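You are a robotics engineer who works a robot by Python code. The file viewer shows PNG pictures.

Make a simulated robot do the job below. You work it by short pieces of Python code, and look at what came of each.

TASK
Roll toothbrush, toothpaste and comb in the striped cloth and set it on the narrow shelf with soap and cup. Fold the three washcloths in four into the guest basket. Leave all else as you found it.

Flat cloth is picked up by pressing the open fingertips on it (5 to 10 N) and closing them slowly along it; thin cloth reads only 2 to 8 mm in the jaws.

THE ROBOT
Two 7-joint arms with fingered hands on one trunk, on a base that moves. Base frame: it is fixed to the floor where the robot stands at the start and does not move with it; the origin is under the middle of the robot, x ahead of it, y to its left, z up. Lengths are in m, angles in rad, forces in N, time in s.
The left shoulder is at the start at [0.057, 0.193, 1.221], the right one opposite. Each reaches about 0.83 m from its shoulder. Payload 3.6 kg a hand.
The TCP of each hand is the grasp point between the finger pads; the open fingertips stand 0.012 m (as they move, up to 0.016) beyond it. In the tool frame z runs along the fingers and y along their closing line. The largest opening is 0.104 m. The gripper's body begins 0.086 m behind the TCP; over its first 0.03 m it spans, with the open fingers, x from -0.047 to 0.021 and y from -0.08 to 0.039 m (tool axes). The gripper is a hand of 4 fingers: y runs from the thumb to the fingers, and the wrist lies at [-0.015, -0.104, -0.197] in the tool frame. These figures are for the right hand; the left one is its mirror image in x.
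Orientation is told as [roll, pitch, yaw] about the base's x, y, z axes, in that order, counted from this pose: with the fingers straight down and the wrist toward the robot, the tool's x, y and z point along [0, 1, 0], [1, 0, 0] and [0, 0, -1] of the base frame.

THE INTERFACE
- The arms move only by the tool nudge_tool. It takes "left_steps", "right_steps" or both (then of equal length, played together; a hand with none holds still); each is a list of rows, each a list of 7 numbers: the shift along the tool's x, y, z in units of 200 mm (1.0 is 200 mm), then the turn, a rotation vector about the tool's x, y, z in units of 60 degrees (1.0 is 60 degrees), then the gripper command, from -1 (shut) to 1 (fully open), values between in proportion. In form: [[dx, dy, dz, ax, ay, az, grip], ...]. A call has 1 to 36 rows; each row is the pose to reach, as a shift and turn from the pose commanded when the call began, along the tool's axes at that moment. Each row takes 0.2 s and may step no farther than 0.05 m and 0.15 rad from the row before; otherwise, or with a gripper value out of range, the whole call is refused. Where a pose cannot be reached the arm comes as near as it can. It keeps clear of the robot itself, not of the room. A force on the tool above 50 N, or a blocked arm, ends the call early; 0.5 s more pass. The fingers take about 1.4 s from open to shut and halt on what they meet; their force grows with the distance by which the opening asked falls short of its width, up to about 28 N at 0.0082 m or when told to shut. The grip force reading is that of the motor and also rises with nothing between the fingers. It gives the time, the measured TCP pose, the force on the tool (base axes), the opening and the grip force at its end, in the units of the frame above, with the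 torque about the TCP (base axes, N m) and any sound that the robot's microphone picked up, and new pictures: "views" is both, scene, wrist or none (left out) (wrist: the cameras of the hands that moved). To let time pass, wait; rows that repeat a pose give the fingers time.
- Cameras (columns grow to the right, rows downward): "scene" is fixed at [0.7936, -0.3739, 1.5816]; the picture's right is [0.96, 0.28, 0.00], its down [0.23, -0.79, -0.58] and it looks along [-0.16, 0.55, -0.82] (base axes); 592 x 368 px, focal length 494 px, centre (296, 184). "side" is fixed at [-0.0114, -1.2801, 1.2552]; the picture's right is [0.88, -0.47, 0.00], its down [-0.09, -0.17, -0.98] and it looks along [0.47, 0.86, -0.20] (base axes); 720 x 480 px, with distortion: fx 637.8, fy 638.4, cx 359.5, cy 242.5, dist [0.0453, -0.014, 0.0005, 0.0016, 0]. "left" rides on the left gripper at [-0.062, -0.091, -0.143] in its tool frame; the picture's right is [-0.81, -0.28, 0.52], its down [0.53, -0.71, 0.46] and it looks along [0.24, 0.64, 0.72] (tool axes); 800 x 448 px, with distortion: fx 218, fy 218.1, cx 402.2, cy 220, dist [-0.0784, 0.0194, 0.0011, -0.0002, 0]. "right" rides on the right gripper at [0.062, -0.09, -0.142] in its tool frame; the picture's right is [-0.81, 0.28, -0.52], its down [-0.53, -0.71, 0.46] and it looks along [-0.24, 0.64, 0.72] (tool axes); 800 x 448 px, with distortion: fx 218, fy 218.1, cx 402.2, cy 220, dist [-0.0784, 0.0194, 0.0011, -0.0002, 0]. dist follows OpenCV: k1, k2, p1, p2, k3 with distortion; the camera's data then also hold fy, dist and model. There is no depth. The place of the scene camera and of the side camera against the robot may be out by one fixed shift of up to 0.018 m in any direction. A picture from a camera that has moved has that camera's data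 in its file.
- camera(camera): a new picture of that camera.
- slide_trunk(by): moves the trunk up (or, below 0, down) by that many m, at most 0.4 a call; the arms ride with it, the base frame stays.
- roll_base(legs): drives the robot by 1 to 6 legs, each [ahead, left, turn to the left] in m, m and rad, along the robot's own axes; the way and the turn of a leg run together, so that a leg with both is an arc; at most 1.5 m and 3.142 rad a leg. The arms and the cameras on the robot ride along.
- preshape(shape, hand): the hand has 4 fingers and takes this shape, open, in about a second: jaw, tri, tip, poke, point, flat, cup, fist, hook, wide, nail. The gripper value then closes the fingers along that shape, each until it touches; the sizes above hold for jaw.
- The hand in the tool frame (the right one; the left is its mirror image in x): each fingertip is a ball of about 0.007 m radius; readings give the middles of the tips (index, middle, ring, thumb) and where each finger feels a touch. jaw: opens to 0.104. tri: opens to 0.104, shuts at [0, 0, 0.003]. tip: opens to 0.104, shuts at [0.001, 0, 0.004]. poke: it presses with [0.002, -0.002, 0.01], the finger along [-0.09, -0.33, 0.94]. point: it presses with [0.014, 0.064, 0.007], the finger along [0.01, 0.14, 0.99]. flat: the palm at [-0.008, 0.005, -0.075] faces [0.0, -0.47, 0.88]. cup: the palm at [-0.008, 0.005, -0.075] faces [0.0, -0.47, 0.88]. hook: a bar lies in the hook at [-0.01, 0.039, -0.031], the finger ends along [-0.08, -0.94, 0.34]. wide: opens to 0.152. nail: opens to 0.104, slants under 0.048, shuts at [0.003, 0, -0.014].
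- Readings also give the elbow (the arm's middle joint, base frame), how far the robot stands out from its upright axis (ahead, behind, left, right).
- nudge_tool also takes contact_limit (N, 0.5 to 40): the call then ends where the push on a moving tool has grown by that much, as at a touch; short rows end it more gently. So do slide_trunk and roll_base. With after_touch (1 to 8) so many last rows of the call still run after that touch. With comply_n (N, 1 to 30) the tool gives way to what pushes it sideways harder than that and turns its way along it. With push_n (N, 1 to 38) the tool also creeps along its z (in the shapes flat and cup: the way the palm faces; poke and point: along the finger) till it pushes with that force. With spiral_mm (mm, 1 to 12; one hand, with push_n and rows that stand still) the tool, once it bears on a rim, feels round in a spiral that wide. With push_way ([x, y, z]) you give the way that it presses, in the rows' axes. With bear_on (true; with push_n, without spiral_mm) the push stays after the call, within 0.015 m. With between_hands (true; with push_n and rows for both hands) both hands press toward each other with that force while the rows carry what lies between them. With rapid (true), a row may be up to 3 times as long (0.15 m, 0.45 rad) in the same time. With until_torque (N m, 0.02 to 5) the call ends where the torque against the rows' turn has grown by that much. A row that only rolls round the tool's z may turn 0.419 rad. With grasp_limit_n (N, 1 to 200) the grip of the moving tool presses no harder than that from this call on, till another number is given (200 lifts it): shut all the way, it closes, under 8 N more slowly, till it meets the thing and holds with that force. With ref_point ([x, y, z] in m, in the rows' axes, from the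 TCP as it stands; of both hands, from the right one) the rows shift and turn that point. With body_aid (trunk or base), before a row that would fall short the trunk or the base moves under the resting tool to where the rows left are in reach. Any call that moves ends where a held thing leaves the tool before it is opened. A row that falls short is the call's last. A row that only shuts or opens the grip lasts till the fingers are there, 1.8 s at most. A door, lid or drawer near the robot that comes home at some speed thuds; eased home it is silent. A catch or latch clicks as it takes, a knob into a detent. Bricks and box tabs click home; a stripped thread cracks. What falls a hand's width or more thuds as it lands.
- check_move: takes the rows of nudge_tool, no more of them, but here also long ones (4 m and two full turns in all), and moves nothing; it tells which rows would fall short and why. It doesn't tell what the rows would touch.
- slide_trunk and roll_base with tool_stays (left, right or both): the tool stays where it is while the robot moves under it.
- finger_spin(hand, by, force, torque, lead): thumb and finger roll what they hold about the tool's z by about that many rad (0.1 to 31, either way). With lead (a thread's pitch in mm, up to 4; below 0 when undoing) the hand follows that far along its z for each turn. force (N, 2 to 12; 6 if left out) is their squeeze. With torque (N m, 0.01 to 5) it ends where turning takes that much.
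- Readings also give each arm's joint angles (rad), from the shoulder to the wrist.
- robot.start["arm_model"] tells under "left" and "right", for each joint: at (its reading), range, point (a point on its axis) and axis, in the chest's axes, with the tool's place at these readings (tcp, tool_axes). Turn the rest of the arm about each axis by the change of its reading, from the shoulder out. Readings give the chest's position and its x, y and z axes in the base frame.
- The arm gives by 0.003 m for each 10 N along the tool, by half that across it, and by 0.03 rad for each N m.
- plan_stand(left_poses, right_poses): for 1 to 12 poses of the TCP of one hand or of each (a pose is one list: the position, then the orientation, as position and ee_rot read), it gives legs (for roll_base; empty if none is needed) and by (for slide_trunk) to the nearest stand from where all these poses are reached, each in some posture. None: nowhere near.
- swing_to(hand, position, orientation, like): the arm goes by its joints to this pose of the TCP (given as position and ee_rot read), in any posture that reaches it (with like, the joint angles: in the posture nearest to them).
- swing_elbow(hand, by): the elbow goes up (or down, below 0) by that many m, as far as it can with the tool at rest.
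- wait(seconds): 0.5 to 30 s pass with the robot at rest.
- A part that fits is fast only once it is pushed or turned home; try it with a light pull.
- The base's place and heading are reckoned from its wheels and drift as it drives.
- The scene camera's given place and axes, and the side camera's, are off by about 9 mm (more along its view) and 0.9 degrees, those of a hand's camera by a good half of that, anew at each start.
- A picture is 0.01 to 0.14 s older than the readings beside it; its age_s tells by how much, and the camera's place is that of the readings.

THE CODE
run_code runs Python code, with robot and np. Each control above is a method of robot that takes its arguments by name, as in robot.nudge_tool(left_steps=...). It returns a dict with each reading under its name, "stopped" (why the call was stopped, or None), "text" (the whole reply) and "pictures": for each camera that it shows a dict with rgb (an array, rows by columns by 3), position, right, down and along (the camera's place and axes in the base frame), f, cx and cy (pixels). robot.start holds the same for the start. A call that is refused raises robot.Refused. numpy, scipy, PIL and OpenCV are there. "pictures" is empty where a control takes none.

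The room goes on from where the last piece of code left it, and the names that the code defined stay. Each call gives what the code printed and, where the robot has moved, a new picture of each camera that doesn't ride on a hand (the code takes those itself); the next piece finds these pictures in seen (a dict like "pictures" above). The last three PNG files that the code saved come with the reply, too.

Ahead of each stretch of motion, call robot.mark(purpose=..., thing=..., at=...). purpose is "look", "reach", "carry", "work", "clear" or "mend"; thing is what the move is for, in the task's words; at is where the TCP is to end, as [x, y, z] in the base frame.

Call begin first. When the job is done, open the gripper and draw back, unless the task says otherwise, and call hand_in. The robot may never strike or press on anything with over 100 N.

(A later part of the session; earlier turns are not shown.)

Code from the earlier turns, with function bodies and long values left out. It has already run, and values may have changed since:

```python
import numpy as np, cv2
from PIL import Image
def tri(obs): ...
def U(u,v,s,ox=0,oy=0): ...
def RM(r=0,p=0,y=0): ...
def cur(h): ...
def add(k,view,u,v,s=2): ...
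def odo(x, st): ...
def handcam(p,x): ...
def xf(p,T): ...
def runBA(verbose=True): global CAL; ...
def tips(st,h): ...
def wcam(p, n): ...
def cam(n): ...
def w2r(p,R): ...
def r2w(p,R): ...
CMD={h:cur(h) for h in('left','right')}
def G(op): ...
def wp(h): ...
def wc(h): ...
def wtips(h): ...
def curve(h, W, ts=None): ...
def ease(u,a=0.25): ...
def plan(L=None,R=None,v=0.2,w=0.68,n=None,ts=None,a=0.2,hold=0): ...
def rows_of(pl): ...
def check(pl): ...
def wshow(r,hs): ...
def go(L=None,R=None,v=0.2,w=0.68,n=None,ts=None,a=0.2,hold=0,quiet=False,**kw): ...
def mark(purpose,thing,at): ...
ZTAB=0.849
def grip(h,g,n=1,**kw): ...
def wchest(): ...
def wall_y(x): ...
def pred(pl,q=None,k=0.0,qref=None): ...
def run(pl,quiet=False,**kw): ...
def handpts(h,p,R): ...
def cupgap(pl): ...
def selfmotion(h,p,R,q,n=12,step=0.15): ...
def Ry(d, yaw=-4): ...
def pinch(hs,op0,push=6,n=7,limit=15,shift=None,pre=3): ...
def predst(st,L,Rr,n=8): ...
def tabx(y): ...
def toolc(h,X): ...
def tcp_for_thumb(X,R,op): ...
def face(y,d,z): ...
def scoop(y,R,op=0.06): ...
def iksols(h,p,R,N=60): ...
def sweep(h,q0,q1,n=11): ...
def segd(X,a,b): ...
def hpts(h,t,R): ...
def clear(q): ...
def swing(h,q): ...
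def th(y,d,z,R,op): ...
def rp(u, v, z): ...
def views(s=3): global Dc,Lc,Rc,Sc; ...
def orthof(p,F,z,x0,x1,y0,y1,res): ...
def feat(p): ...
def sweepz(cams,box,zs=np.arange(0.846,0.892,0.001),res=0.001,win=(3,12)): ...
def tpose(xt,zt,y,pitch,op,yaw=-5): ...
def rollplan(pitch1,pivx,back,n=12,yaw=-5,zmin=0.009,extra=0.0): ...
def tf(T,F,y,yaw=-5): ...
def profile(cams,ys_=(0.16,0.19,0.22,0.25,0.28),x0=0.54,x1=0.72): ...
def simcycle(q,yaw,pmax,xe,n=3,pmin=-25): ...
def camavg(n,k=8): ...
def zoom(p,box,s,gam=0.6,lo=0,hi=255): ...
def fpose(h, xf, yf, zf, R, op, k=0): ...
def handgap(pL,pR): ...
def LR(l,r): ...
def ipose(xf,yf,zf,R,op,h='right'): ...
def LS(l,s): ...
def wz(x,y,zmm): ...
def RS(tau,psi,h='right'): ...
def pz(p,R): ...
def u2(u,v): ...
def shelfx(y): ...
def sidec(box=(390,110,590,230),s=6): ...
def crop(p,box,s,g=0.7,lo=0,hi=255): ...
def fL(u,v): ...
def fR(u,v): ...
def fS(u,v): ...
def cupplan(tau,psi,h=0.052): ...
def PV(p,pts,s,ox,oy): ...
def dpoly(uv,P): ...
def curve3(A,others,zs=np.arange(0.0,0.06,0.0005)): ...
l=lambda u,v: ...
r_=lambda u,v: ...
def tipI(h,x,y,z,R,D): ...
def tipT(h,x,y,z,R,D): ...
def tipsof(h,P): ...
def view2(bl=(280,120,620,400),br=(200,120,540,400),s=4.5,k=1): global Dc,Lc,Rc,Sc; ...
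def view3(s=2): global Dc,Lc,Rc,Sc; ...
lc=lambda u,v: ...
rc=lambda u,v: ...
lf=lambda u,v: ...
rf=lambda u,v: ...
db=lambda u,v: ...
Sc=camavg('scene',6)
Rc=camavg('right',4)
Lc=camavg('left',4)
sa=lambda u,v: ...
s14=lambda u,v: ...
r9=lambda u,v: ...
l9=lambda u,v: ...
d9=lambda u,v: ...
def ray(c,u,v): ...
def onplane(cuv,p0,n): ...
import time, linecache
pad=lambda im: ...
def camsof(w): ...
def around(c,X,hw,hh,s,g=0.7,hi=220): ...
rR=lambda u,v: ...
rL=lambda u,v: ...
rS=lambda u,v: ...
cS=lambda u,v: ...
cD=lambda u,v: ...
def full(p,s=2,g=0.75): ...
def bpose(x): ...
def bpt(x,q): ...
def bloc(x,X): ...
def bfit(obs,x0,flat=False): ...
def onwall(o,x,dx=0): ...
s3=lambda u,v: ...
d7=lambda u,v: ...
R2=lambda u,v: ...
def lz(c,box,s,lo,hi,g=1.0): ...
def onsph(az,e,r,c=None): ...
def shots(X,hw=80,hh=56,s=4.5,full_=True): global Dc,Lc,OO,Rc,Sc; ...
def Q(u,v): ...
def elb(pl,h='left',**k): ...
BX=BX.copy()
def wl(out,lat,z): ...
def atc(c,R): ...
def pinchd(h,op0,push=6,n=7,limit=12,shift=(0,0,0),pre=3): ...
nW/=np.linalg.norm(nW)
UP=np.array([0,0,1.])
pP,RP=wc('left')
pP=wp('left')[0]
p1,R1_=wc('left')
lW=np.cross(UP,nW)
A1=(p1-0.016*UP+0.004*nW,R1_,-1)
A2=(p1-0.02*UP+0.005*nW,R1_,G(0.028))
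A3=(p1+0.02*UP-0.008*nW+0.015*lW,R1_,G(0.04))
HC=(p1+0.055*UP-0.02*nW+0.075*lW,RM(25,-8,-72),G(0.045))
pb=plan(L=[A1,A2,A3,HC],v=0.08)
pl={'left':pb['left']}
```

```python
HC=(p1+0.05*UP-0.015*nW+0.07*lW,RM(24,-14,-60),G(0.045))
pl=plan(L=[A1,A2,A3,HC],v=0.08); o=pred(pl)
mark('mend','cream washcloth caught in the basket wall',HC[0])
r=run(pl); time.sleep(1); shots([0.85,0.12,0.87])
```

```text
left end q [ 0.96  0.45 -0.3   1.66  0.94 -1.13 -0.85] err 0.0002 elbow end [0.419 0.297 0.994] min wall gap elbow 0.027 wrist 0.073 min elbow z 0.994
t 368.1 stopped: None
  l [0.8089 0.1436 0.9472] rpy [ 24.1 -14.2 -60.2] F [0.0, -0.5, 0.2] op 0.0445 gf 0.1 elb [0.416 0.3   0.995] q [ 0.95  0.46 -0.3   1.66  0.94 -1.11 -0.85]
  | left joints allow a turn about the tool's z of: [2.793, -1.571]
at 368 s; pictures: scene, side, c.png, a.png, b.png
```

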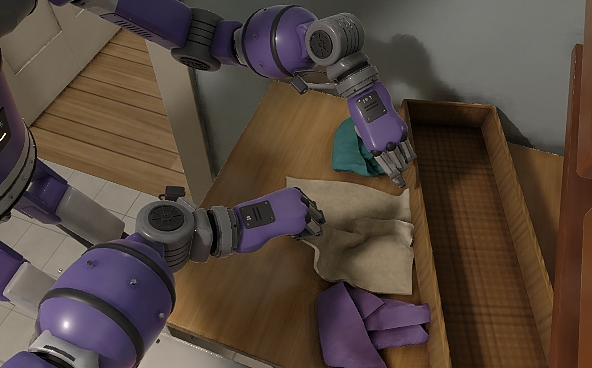

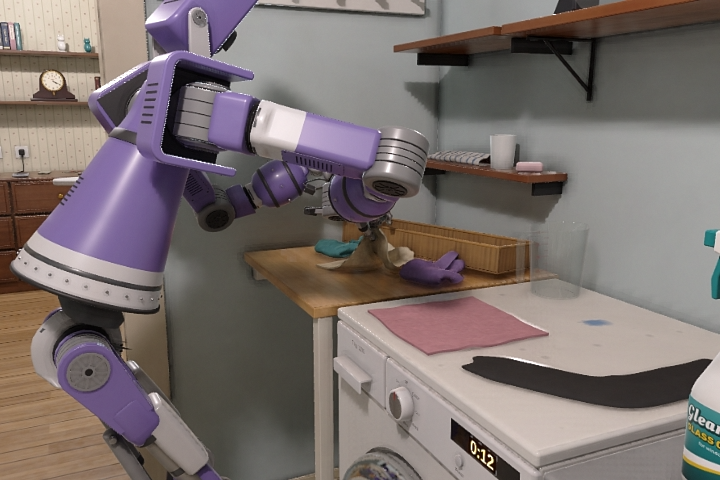

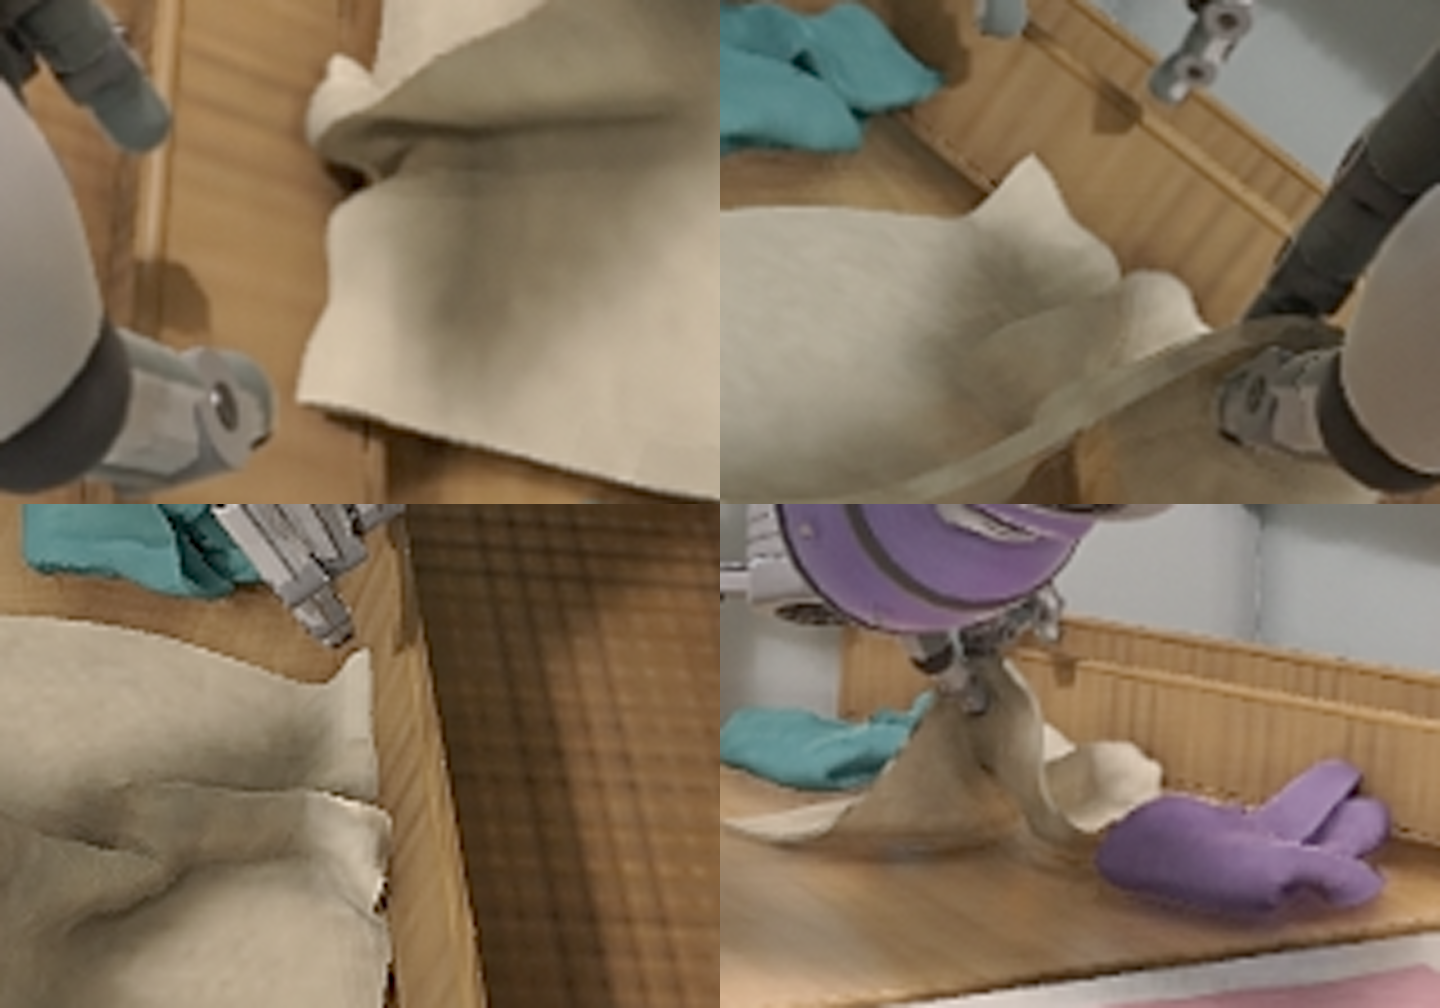

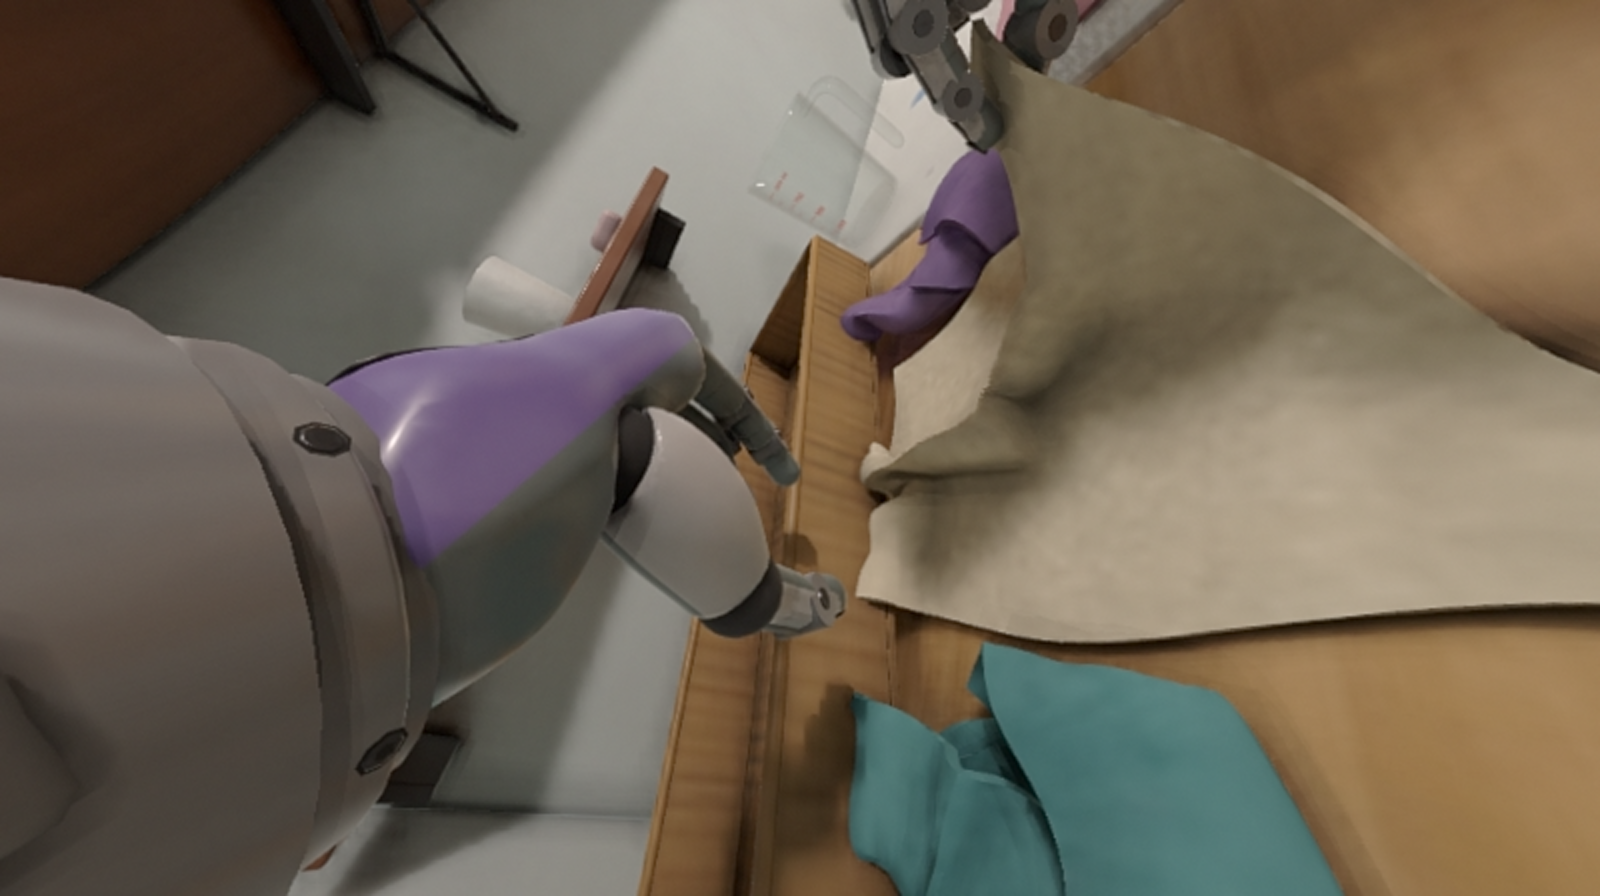

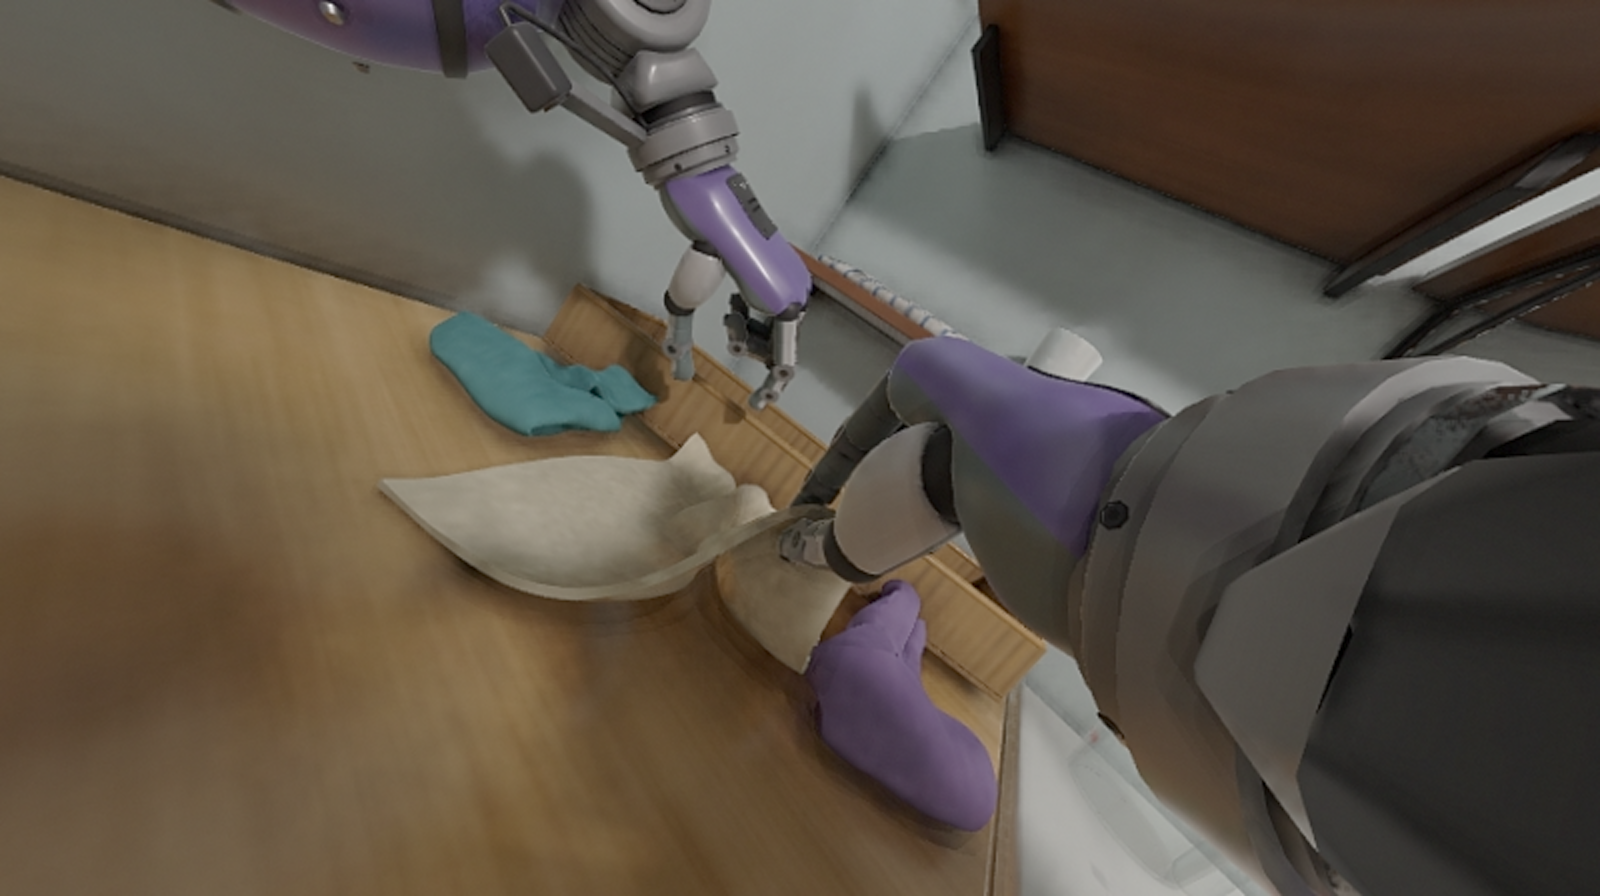

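```python
La=camavg('left',8); Ra=camavg('right',8); Sa=camavg('scene',10); Da=camavg('side',6)
Image.fromarray(lz(La,(415,195,485,315),11,10,190,0.8)).save('a.png')
Image.fromarray(np.hstack([lz(Sa,(385,180,430,270),13,10,170,0.8),lz(Da,(380,225,430,275),13,10,230,0.8).repeat(1,0)[:1170].copy() if False else np.pad(lz(Da,(380,225,430,275),13,10,230,0.8),((0,520),(0,0),(0,0)))])).save('b.png')
X,e=tri([Q(300,402),Q(1032,155),Q(368,650)]); print('corner',X.round(3),e,bloc(BX,X).round(3)); FLc=X
X,e=tri([Q(330,215),Q(1115,255)]); print('A2',X.round(3),e,bloc(BX,X).round(3))
X,e=tri([Q(308,125),Q(1165,272),Q(388,815)]); print('ridge end',X.round(3),e,bloc(BX,X).round(3))
X,e=tri([Q(430,437),Q(972,212),Q(325,685)]); print('kink',X.round(3),e,bloc(BX,X).round(3))
F2=lambda c:(lambda u,v:(c,)+U(u,v,2))
l2,r2=F2(Lc),F2(Rc); s1=lambda u,v:(Sc,u,v)
obs=[(s1(407,100),'FLt',None),(s1(495,106),'BLt',None),(l2(815,238),'FRt',None),(l2(868,266),'FRb',None),(l2(890,670),'FLb','FRb'),(l2(880,400),'FLb','FRb'),(l2(793,520),'FLt','FRt'),(l2(765,850),'FLt','FRt'),(l2(752,352),'BRt',None),(l2(665,780),'BLt','BRt'),
(r2(580,287),'FLt',None),(r2(545,337),'FLb',None),(r2(1043,648),'FRt',None),(r2(1003,697),'FRb',None),(r2(660,437),'FLb','FRb'),(r2(790,452),'FLt','FRt')]
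BX=bfit(obs,BX)
for k in ('FLt','FRt','FLb','FRb','BRb'): print(k,bpt(BX,k).round(3))
print(bloc(BX,FLc).round(3))
```

```text
corner [0.843 0.159 0.887] [0.8, 0.4, 1.0] [-0.013  0.081  0.024]
A2 [0.856 0.111 0.878] [0.5, 0.5] [-0.011  0.032  0.014]
ridge end [0.86  0.09  0.886] [1.7, 2.6, 1.6] [-0.012  0.01   0.022]
kink [0.832 0.159 0.858] [1.2, 0.4, 1.5] [-0.021  0.084 -0.006]
basket [ 0.8691  0.0795  0.8619 15.5811  5.1015 -0.2377] res [-1.6 -0.2 -0.2  0.6 -0.4 -0.3 -0.1 -0.2  0.4 -1.4 -1.2  0.1 -2.3  0.7
  1.6  1.6  0.4  0.8 -0.5 -0.3 -0.3  0.1 -0.3  4.5 -2.2  2.3  1.1  2.7
  1.4 -2.3 -6.1 -0.8  0.2  1.9]
FLt [0.805 0.329 0.924]
FRt [ 0.944 -0.166  0.926]
FLb [0.8   0.327 0.861]
FRb [ 0.938 -0.168  0.863]
BRb [ 1.098 -0.123  0.848]
[-0.006  0.083  0.025]
at 368 s; pictures: a.png, b.png
```

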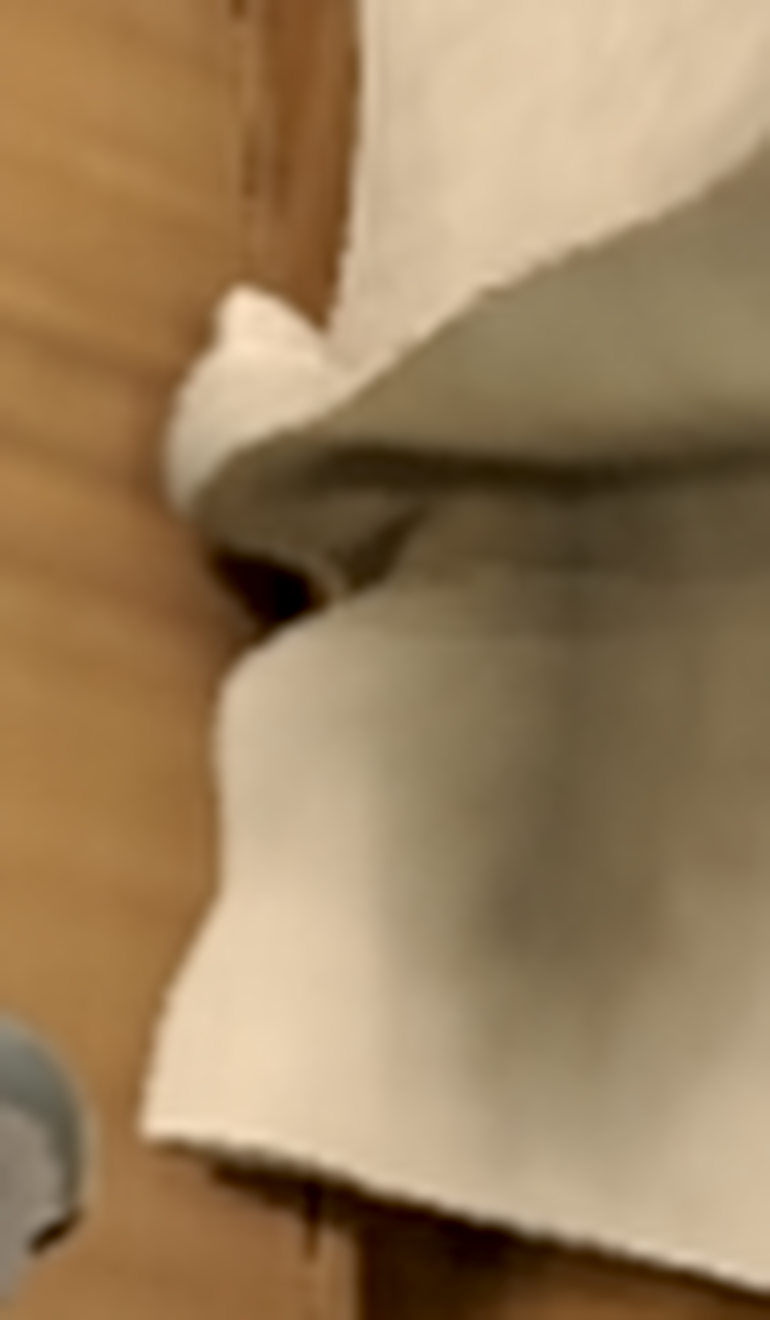

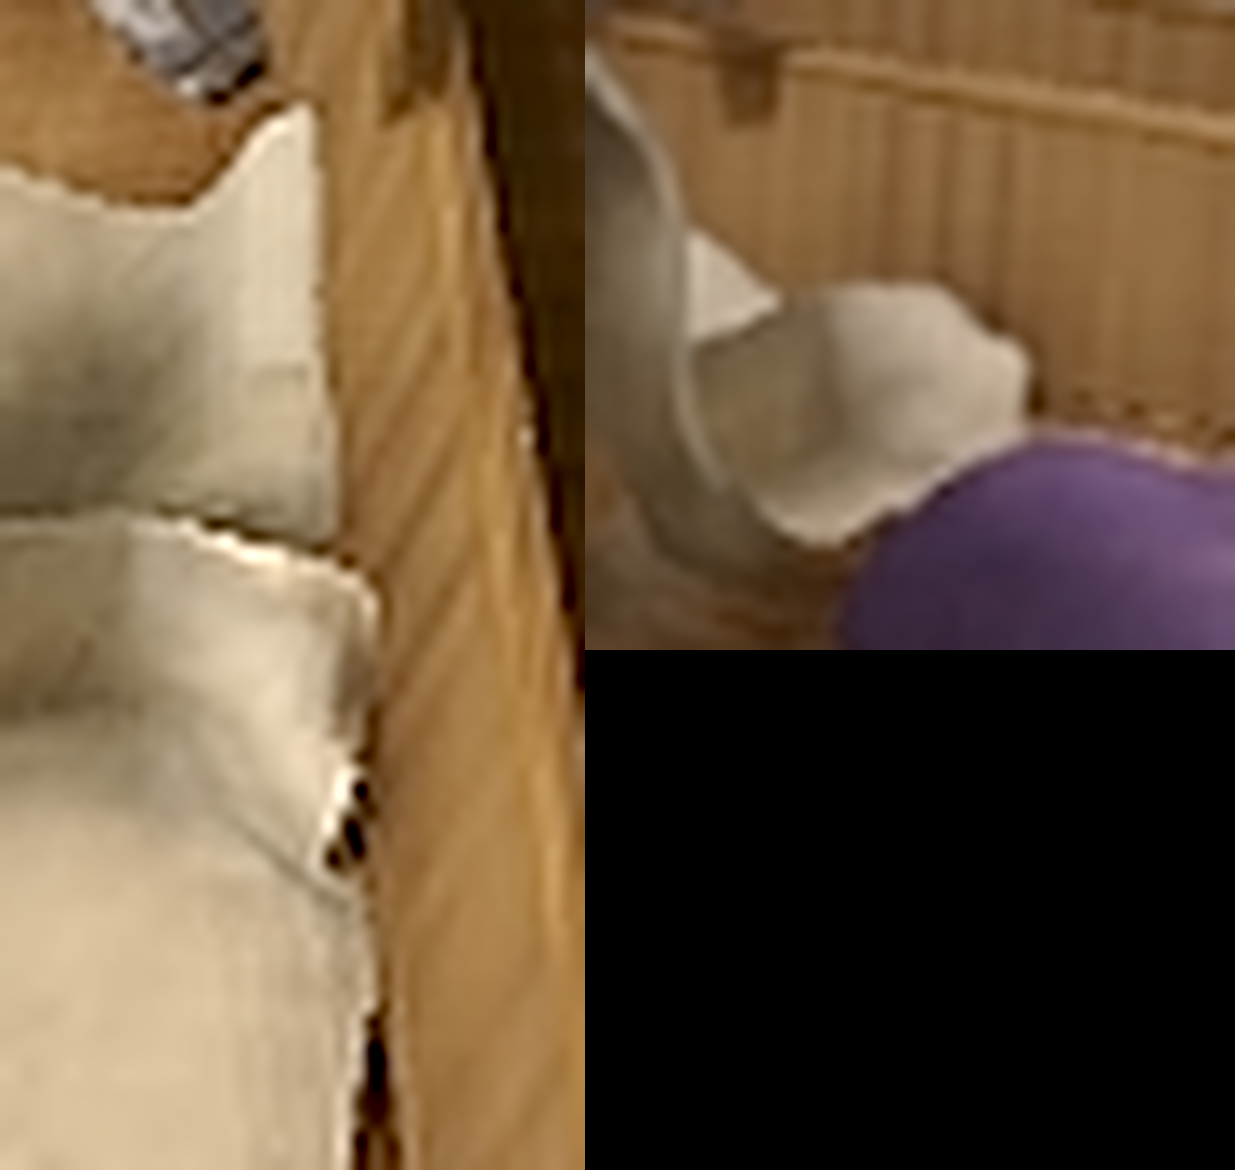

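```python
a11=lambda u,v:(La,)+U(u,v,11,415,195); s13=lambda u,v:(Sa,)+U(u,v,13,385,180); d13=lambda u,v:(Da,)+U(u-585,v,13,380,225)
for nm,ob in [('B',[a11(235,290),d13(1022,358),s13(362,770)]),('ridge end',[a11(170,470),d13(930,285),s13(372,600)]),('ridge',[a11(330,410),d13(830,285),s13(170,520)]),('ridge2',[a11(560,270),d13(730,335),s13(20,530)]),('hollow',[a11(330,590),s13(300,545)]),('C',[a11(345,260),s13(365,1000)])]:
    X,e=tri(ob); print(nm,X.round(3),e,bloc(BX,X).round(3))
for o in (a11(245,150),a11(262,150),a11(275,150),a11(315,1230),a11(358,1280)): print('seam/bottom',bloc(BX,onwall(o,BX)).round(4))
print('B on wall',bloc(BX,onwall(a11(235,290),BX)).round(4),bloc(BX,onwall(d13(1022,358),BX)).round(4),'seam side',bloc(BX,onwall(d13(1100,405),BX)).round(4))
```

```text
B [0.865 0.064 0.878] [1.6, 1.8, 2.5] [-0.01  -0.014  0.015]
ridge end [0.861 0.088 0.886] [0.4, 1.6, 1.7] [-0.007  0.01   0.023]
ridge [0.835 0.089 0.888] [2.3, 1.8, 0.8] [-0.032  0.018  0.023]
ridge2 [0.812 0.082 0.883] [5.5, 2.1, 6.5] [-0.056  0.018  0.016]
hollow [0.852 0.1   0.871] [1.9, 1.9] [-0.012  0.024  0.008]
C [0.873 0.047 0.857] [0.3, 0.3] [-0.005 -0.032 -0.005]
seam/bottom [ 0.     -0.0495  0.0053]
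seam/bottom [ 0.     -0.0507  0.0026]
seam/bottom [ 0.     -0.0517  0.0005]
seam/bottom [-0.      0.0865  0.0032]
seam/bottom [-0.      0.0904 -0.0016]
B on wall [ 0.     -0.0254  0.0079] [-0.     -0.0066  0.0119] seam side [-0.     -0.0274  0.0059]
at 368 s; pictures: none, as the robot has not moved
```

```python
nW=bpose(BX)[1][:,0].copy(); nW[2]=0; nW/=np.linalg.norm(nW); lW=np.cross(UP,nW)
Rp=RM(26,0,-74)
c0=wl(0.028,0.009,ZTAB+0.007+0.005); print(c0)
P1=(atc(c0+[-0.004,0.004,0.05],Rp),Rp,G(0.046)); P2=(atc(c0+[0,0,0.002],Rp),Rp,G(0.046))
pl=plan(L=[P1,P2],v=0.09); pred(pl)
BRp=(wl(0.017,-0.062,0.888),RM(8,-33,48),-1)
print('gap',handgap(P2,BRp))
mark('mend','cream washcloth caught in the basket wall',P2[0])
r=run(pl); print(wtips('left'))
shots([0.85,0.08,0.87],full_=False)
```

```text
[0.83979589 0.0807272  0.861     ]
left end q [ 1.12  0.29 -0.55  1.29  0.89 -1.09 -1.13] err 0.0002 elbow end [0.466 0.246 1.009] min wall gap elbow 0.027 wrist 0.078 min elbow z 0.996
gap 0.014111727947279372
t 370.6 stopped: None
  l [0.8388 0.0794 0.8644] rpy [ 26.1  -0.1 -74.2] F [-0.5, -0.1, 0.4] op 0.0451 gf 0.1 elb [0.466 0.249 1.007] q [ 1.12  0.3  -0.55  1.28  0.89 -1.09 -1.13]
  | left joints allow a turn about the tool's z of: [1.222, -1.396]
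[[0.84819921 0.0516827  0.86039243]
 [0.82614953 0.07989063 0.91041796]
 [0.83530813 0.08634534 0.92428688]
 [0.83294373 0.11034789 0.86242375]]
at 371 s; pictures: scene, side, c.png
```

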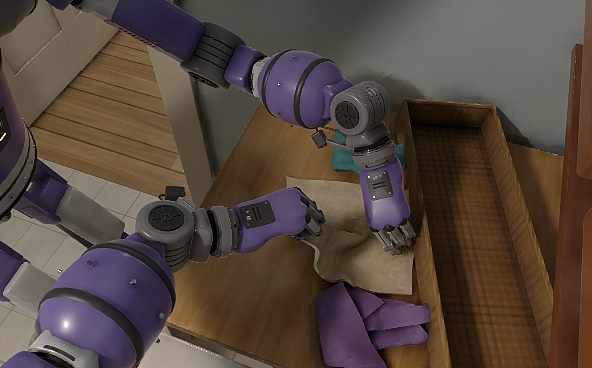

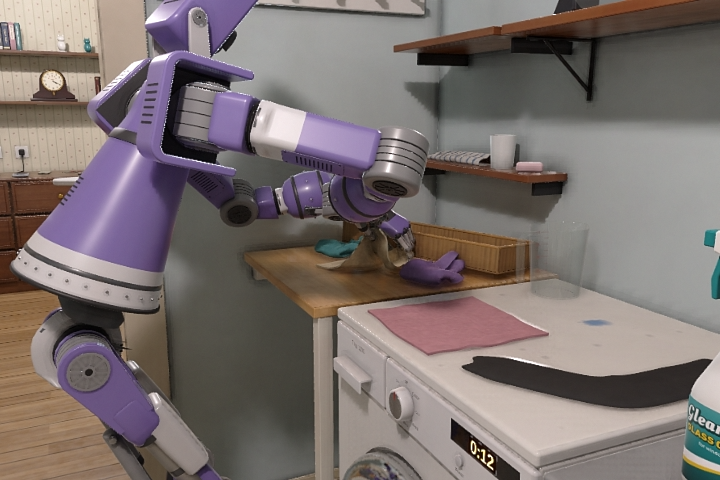

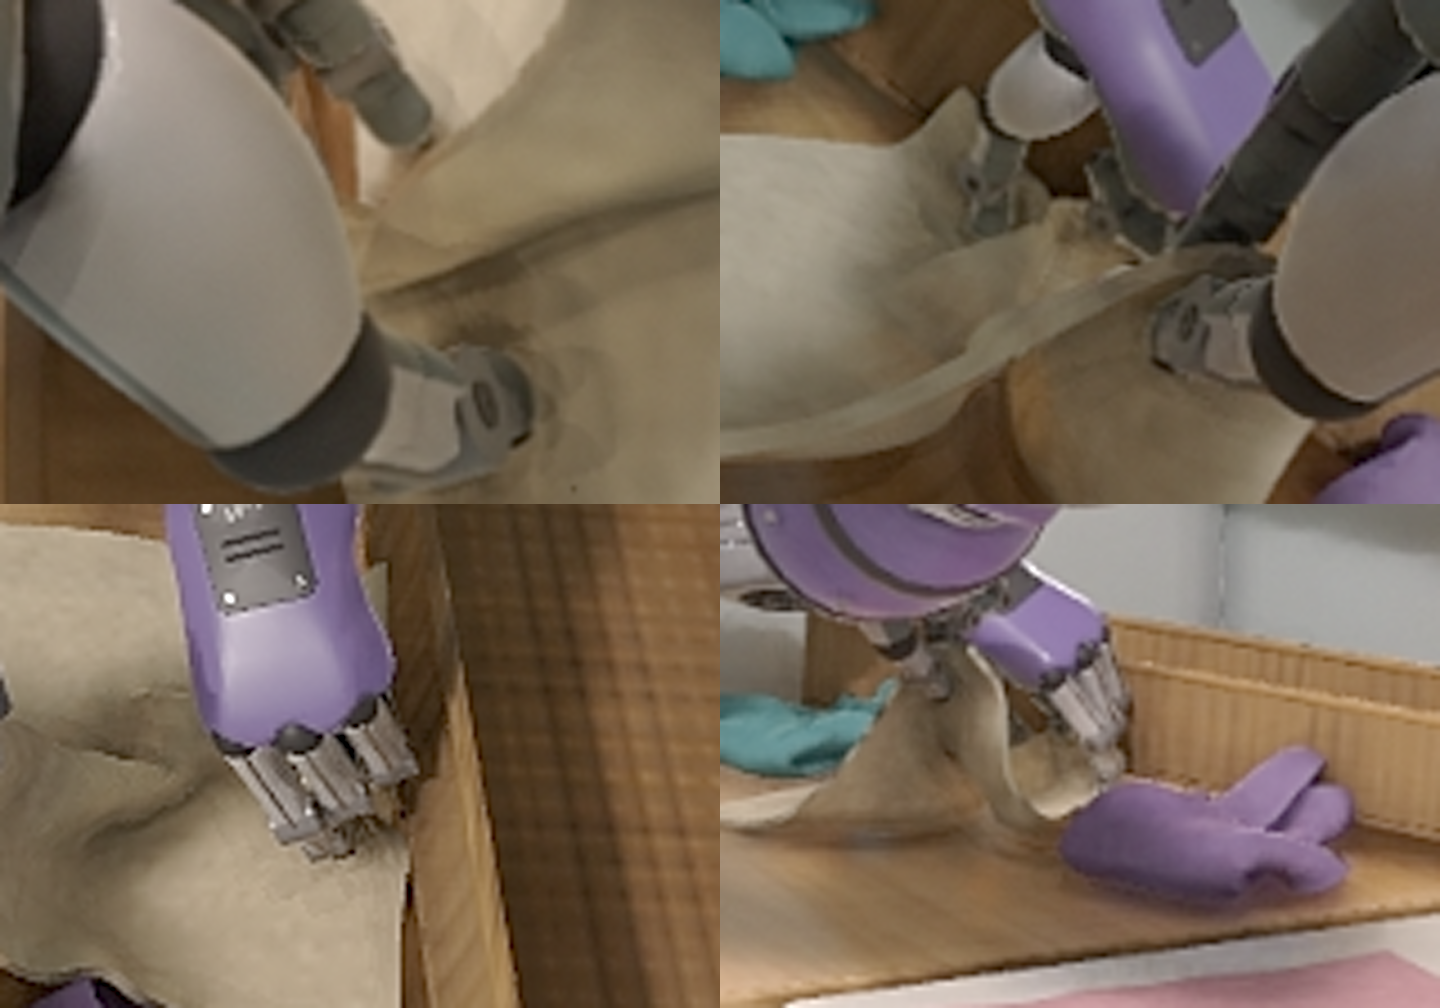

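```python
r=pinchd('left',0.046,push=3,limit=22,pre=2,n=6); print(wtips('left'))
pr,Rr=wc('right')
B1=(np.array([0.78,-0.02,0.935]),RM(4,-34,44),-1); B2=(wl(0.026,-0.06,0.89),BRp[1],-1)
pl=plan(R=[B1,B2],v=0.12); Lnow=wc('left')+(-1,)
print('gap',[round(handgap(Lnow,x),3) for x in pl['right']]); pred(pl)
```

```text
t 374.9 stopped: None
  l [0.8386 0.0802 0.8625] rpy [ 26.1  -0.2 -74.2] F [0.1, 0.0, 4.0] op 0.0079 gf 21.7 elb [0.465 0.246 1.008] q [ 1.12  0.29 -0.55  1.28  0.89 -1.08 -1.14]
  | left_mean force: [-0.06, 0.25, 2.35]
  | right_mean force: [0.13, 0.06, -0.1]
  | left joints allow a turn about the tool's z of: [1.222, -1.396]
[[0.83957555 0.07336976 0.85953748]
 [0.81929969 0.07670636 0.91876861]
 [0.83113725 0.08323823 0.93323536]
 [0.84008427 0.08777028 0.86365281]]
gap [np.float64(0.04), np.float64(0.034), np.float64(0.026), np.float64(0.021), np.float64(0.017), np.float64(0.015), np.float64(0.016), np.float64(0.014), np.float64(0.018), np.float64(0.015)]
right end q [ 1.51  0.45 -1.52  1.1  -0.49  0.2   1.81] err 0.0000 elbow end [ 0.545 -0.321  1.092] min wall gap elbow 0.636 wrist 0.452 min elbow z 1.092
at 375 s; pictures: scene, side
```

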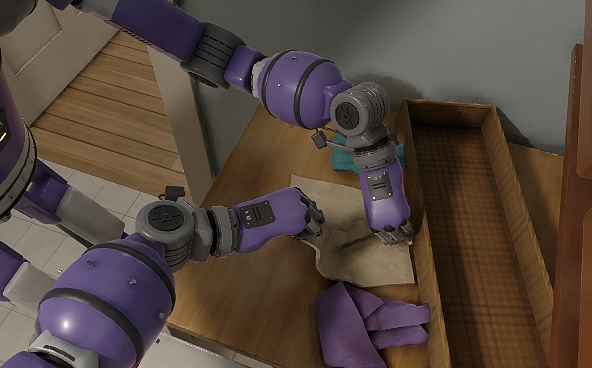

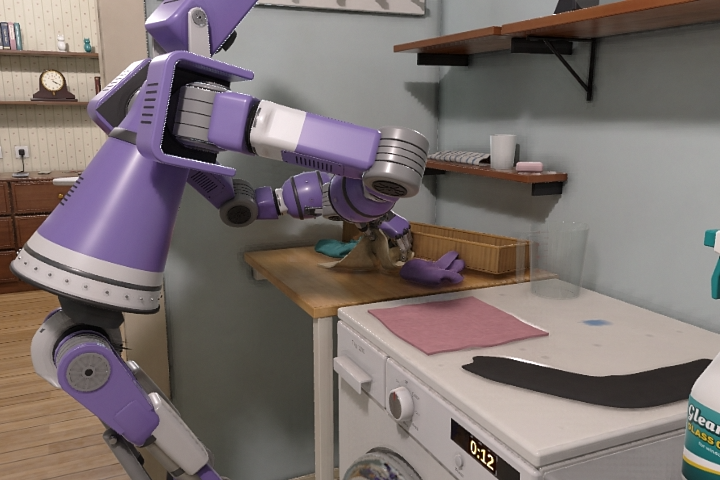

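```python
elb(pl,'right'); check(pl)
RB=RM(8,-27,42)
B1=(np.array([0.78,-0.03,0.935]),RM(4,-31,40),-1); B2=(wl(0.028,-0.064,0.886),RB,-1)
pl=plan(R=[B1,B2],v=0.12); print('gap',[round(float(handgap(Lnow,x)),3) for x in pl['right']]); elb(pl,'right')
```

```text
right end q [ 1.51  0.45 -1.52  1.1  -0.49  0.2   1.81] err 0.0000 elbow end [ 0.545 -0.321  1.092] min wall gap elbow 0.636 wrist 0.452 min elbow z 1.092
    [ 0.526 -0.402  1.153] [ 0.568 -0.134  1.052] [ 1.74  0.74 -1.9   2.1  -0.27 -0.82  1.72]
    [ 0.522 -0.409  1.157] [ 0.59  -0.148  1.051] [ 1.75  0.76 -1.89  2.03 -0.29 -0.68  1.74]
    [ 0.52  -0.412  1.159] [ 0.618 -0.163  1.047] [ 1.75  0.78 -1.88  1.93 -0.32 -0.51  1.78]
    [ 0.521 -0.409  1.155] [ 0.645 -0.174  1.042] [ 1.73  0.77 -1.84  1.82 -0.35 -0.37  1.82]
    [ 0.524 -0.402  1.148] [ 0.671 -0.179  1.036] [ 1.7   0.74 -1.8   1.7  -0.39 -0.24  1.85]
    [ 0.529 -0.39   1.136] [ 0.695 -0.18   1.028] [ 1.66  0.7  -1.73  1.58 -0.43 -0.12  1.87]
    [ 0.534 -0.373  1.122] [ 0.719 -0.176  1.019] [ 1.6   0.63 -1.66  1.44 -0.46 -0.01  1.87]
    [ 0.539 -0.351  1.106] [ 0.742 -0.169  1.008] [ 1.55  0.55 -1.58  1.28 -0.48  0.1   1.85]
    [ 0.544 -0.329  1.096] [ 0.758 -0.16   0.998] [ 1.52  0.48 -1.53  1.15 -0.49  0.17  1.82]
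    [ 0.545 -0.321  1.092] [ 0.763 -0.157  0.995] [ 1.51  0.45 -1.52  1.1  -0.49  0.2   1.81]
check 10 rows: every row is in reach
gap [0.041, 0.037, 0.034, 0.031, 0.029, 0.027, 0.024, 0.014, 0.014, 0.014, 0.011]
right end q [ 1.71  0.45 -1.85  1.19 -0.19 -0.    1.81] err 0.0001 elbow end [ 0.563 -0.319  1.138] min wall gap elbow 0.633 wrist 0.447 min elbow z 1.138
    [ 0.527 -0.401  1.153] [ 0.567 -0.133  1.053] [ 1.74  0.74 -1.9   2.1  -0.26 -0.84  1.72]
    [ 0.523 -0.408  1.159] [ 0.583 -0.145  1.054] [ 1.76  0.76 -1.9   2.06 -0.25 -0.74  1.73]
    [ 0.521 -0.413  1.165] [ 0.607 -0.159  1.054] [ 1.78  0.78 -1.9   1.98 -0.24 -0.61  1.74]
    [ 0.522 -0.412  1.167] [ 0.63  -0.169  1.052] [ 1.79  0.78 -1.9   1.9  -0.23 -0.49  1.75]
    [ 0.527 -0.406  1.168] [ 0.653 -0.174  1.049] [ 1.79  0.76 -1.9   1.81 -0.21 -0.39  1.76]
    [ 0.533 -0.397  1.167] [ 0.674 -0.175  1.045] [ 1.79  0.72 -1.89  1.71 -0.2  -0.3   1.78]
    [ 0.54  -0.383  1.162] [ 0.695 -0.172  1.039] [ 1.78  0.67 -1.89  1.59 -0.2  -0.22  1.79]
    [ 0.549 -0.366  1.156] [ 0.716 -0.166  1.03 ] [ 1.76  0.6  -1.88  1.47 -0.2  -0.14  1.8 ]
    [ 0.556 -0.344  1.147] [ 0.736 -0.155  1.021] [ 1.74  0.53 -1.86  1.34 -0.19 -0.07  1.81]
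    [ 0.561 -0.326  1.14 ] [ 0.749 -0.146  1.013] [ 1.72  0.47 -1.85  1.23 -0.19 -0.02  1.81]
    [ 0.563 -0.319  1.138] [ 0.753 -0.142  1.011] [ 1.71  0.45 -1.85  1.19 -0.19 -0.    1.81]
at 375 s; pictures: scene, side
```

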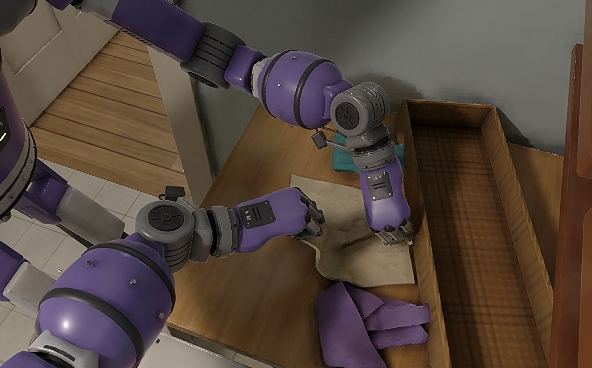

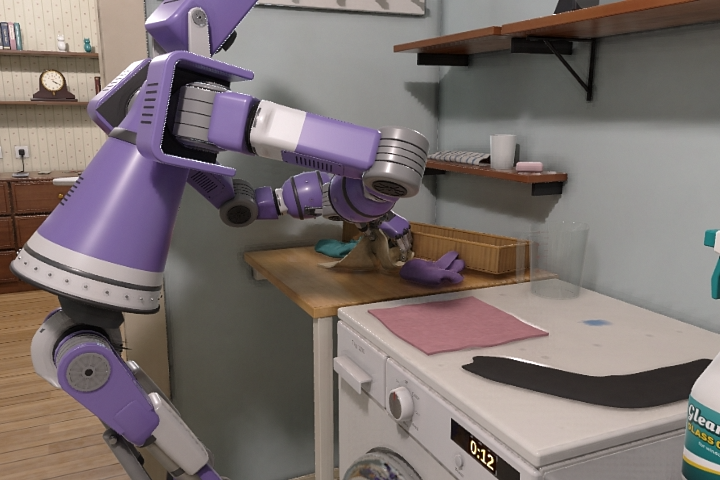

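```python
RB=RM(8,-31,45)
B1=(np.array([0.78,-0.03,0.935]),RM(4,-33,42),-1); B2=(wl(0.021,-0.066,0.887),RB,-1)
pl=plan(R=[B1,B2],v=0.12); print('gap',min(handgap(Lnow,x) for x in pl['right']))
mark('mend','hold the basket back',B2[0])
r=run(pl); wshow(r,['left']); shots([0.85,0.08,0.87])
```

```text
gap 0.015556516514672688
t 377.6 stopped: None
  r [0.8662 0.0097 0.887 ] rpy [  7.8 -30.8  44.4] F [0.2, -0.4, 0.6] op 0.0001 gf 3.4 elb [ 0.551 -0.322  1.107] q [ 1.59  0.46 -1.64  1.13 -0.41  0.1   1.85]
  | right joints allow a turn about the tool's z of: [2.618, -0.698]
t 377.6 stopped: None
  l [0.8386 0.0802 0.8625] rpy [ 26.1  -0.2 -74.2] F [0.6, 0.3, 3.5] op 0.0078 gf 22.3 elb [0.465 0.246 1.008] q [ 1.12  0.29 -0.55  1.28  0.89 -1.08 -1.14]
  | right joints allow a turn about the tool's z of: [2.618, -0.698]
at 378 s; pictures: scene, side, c.png, a.png, b.png
```

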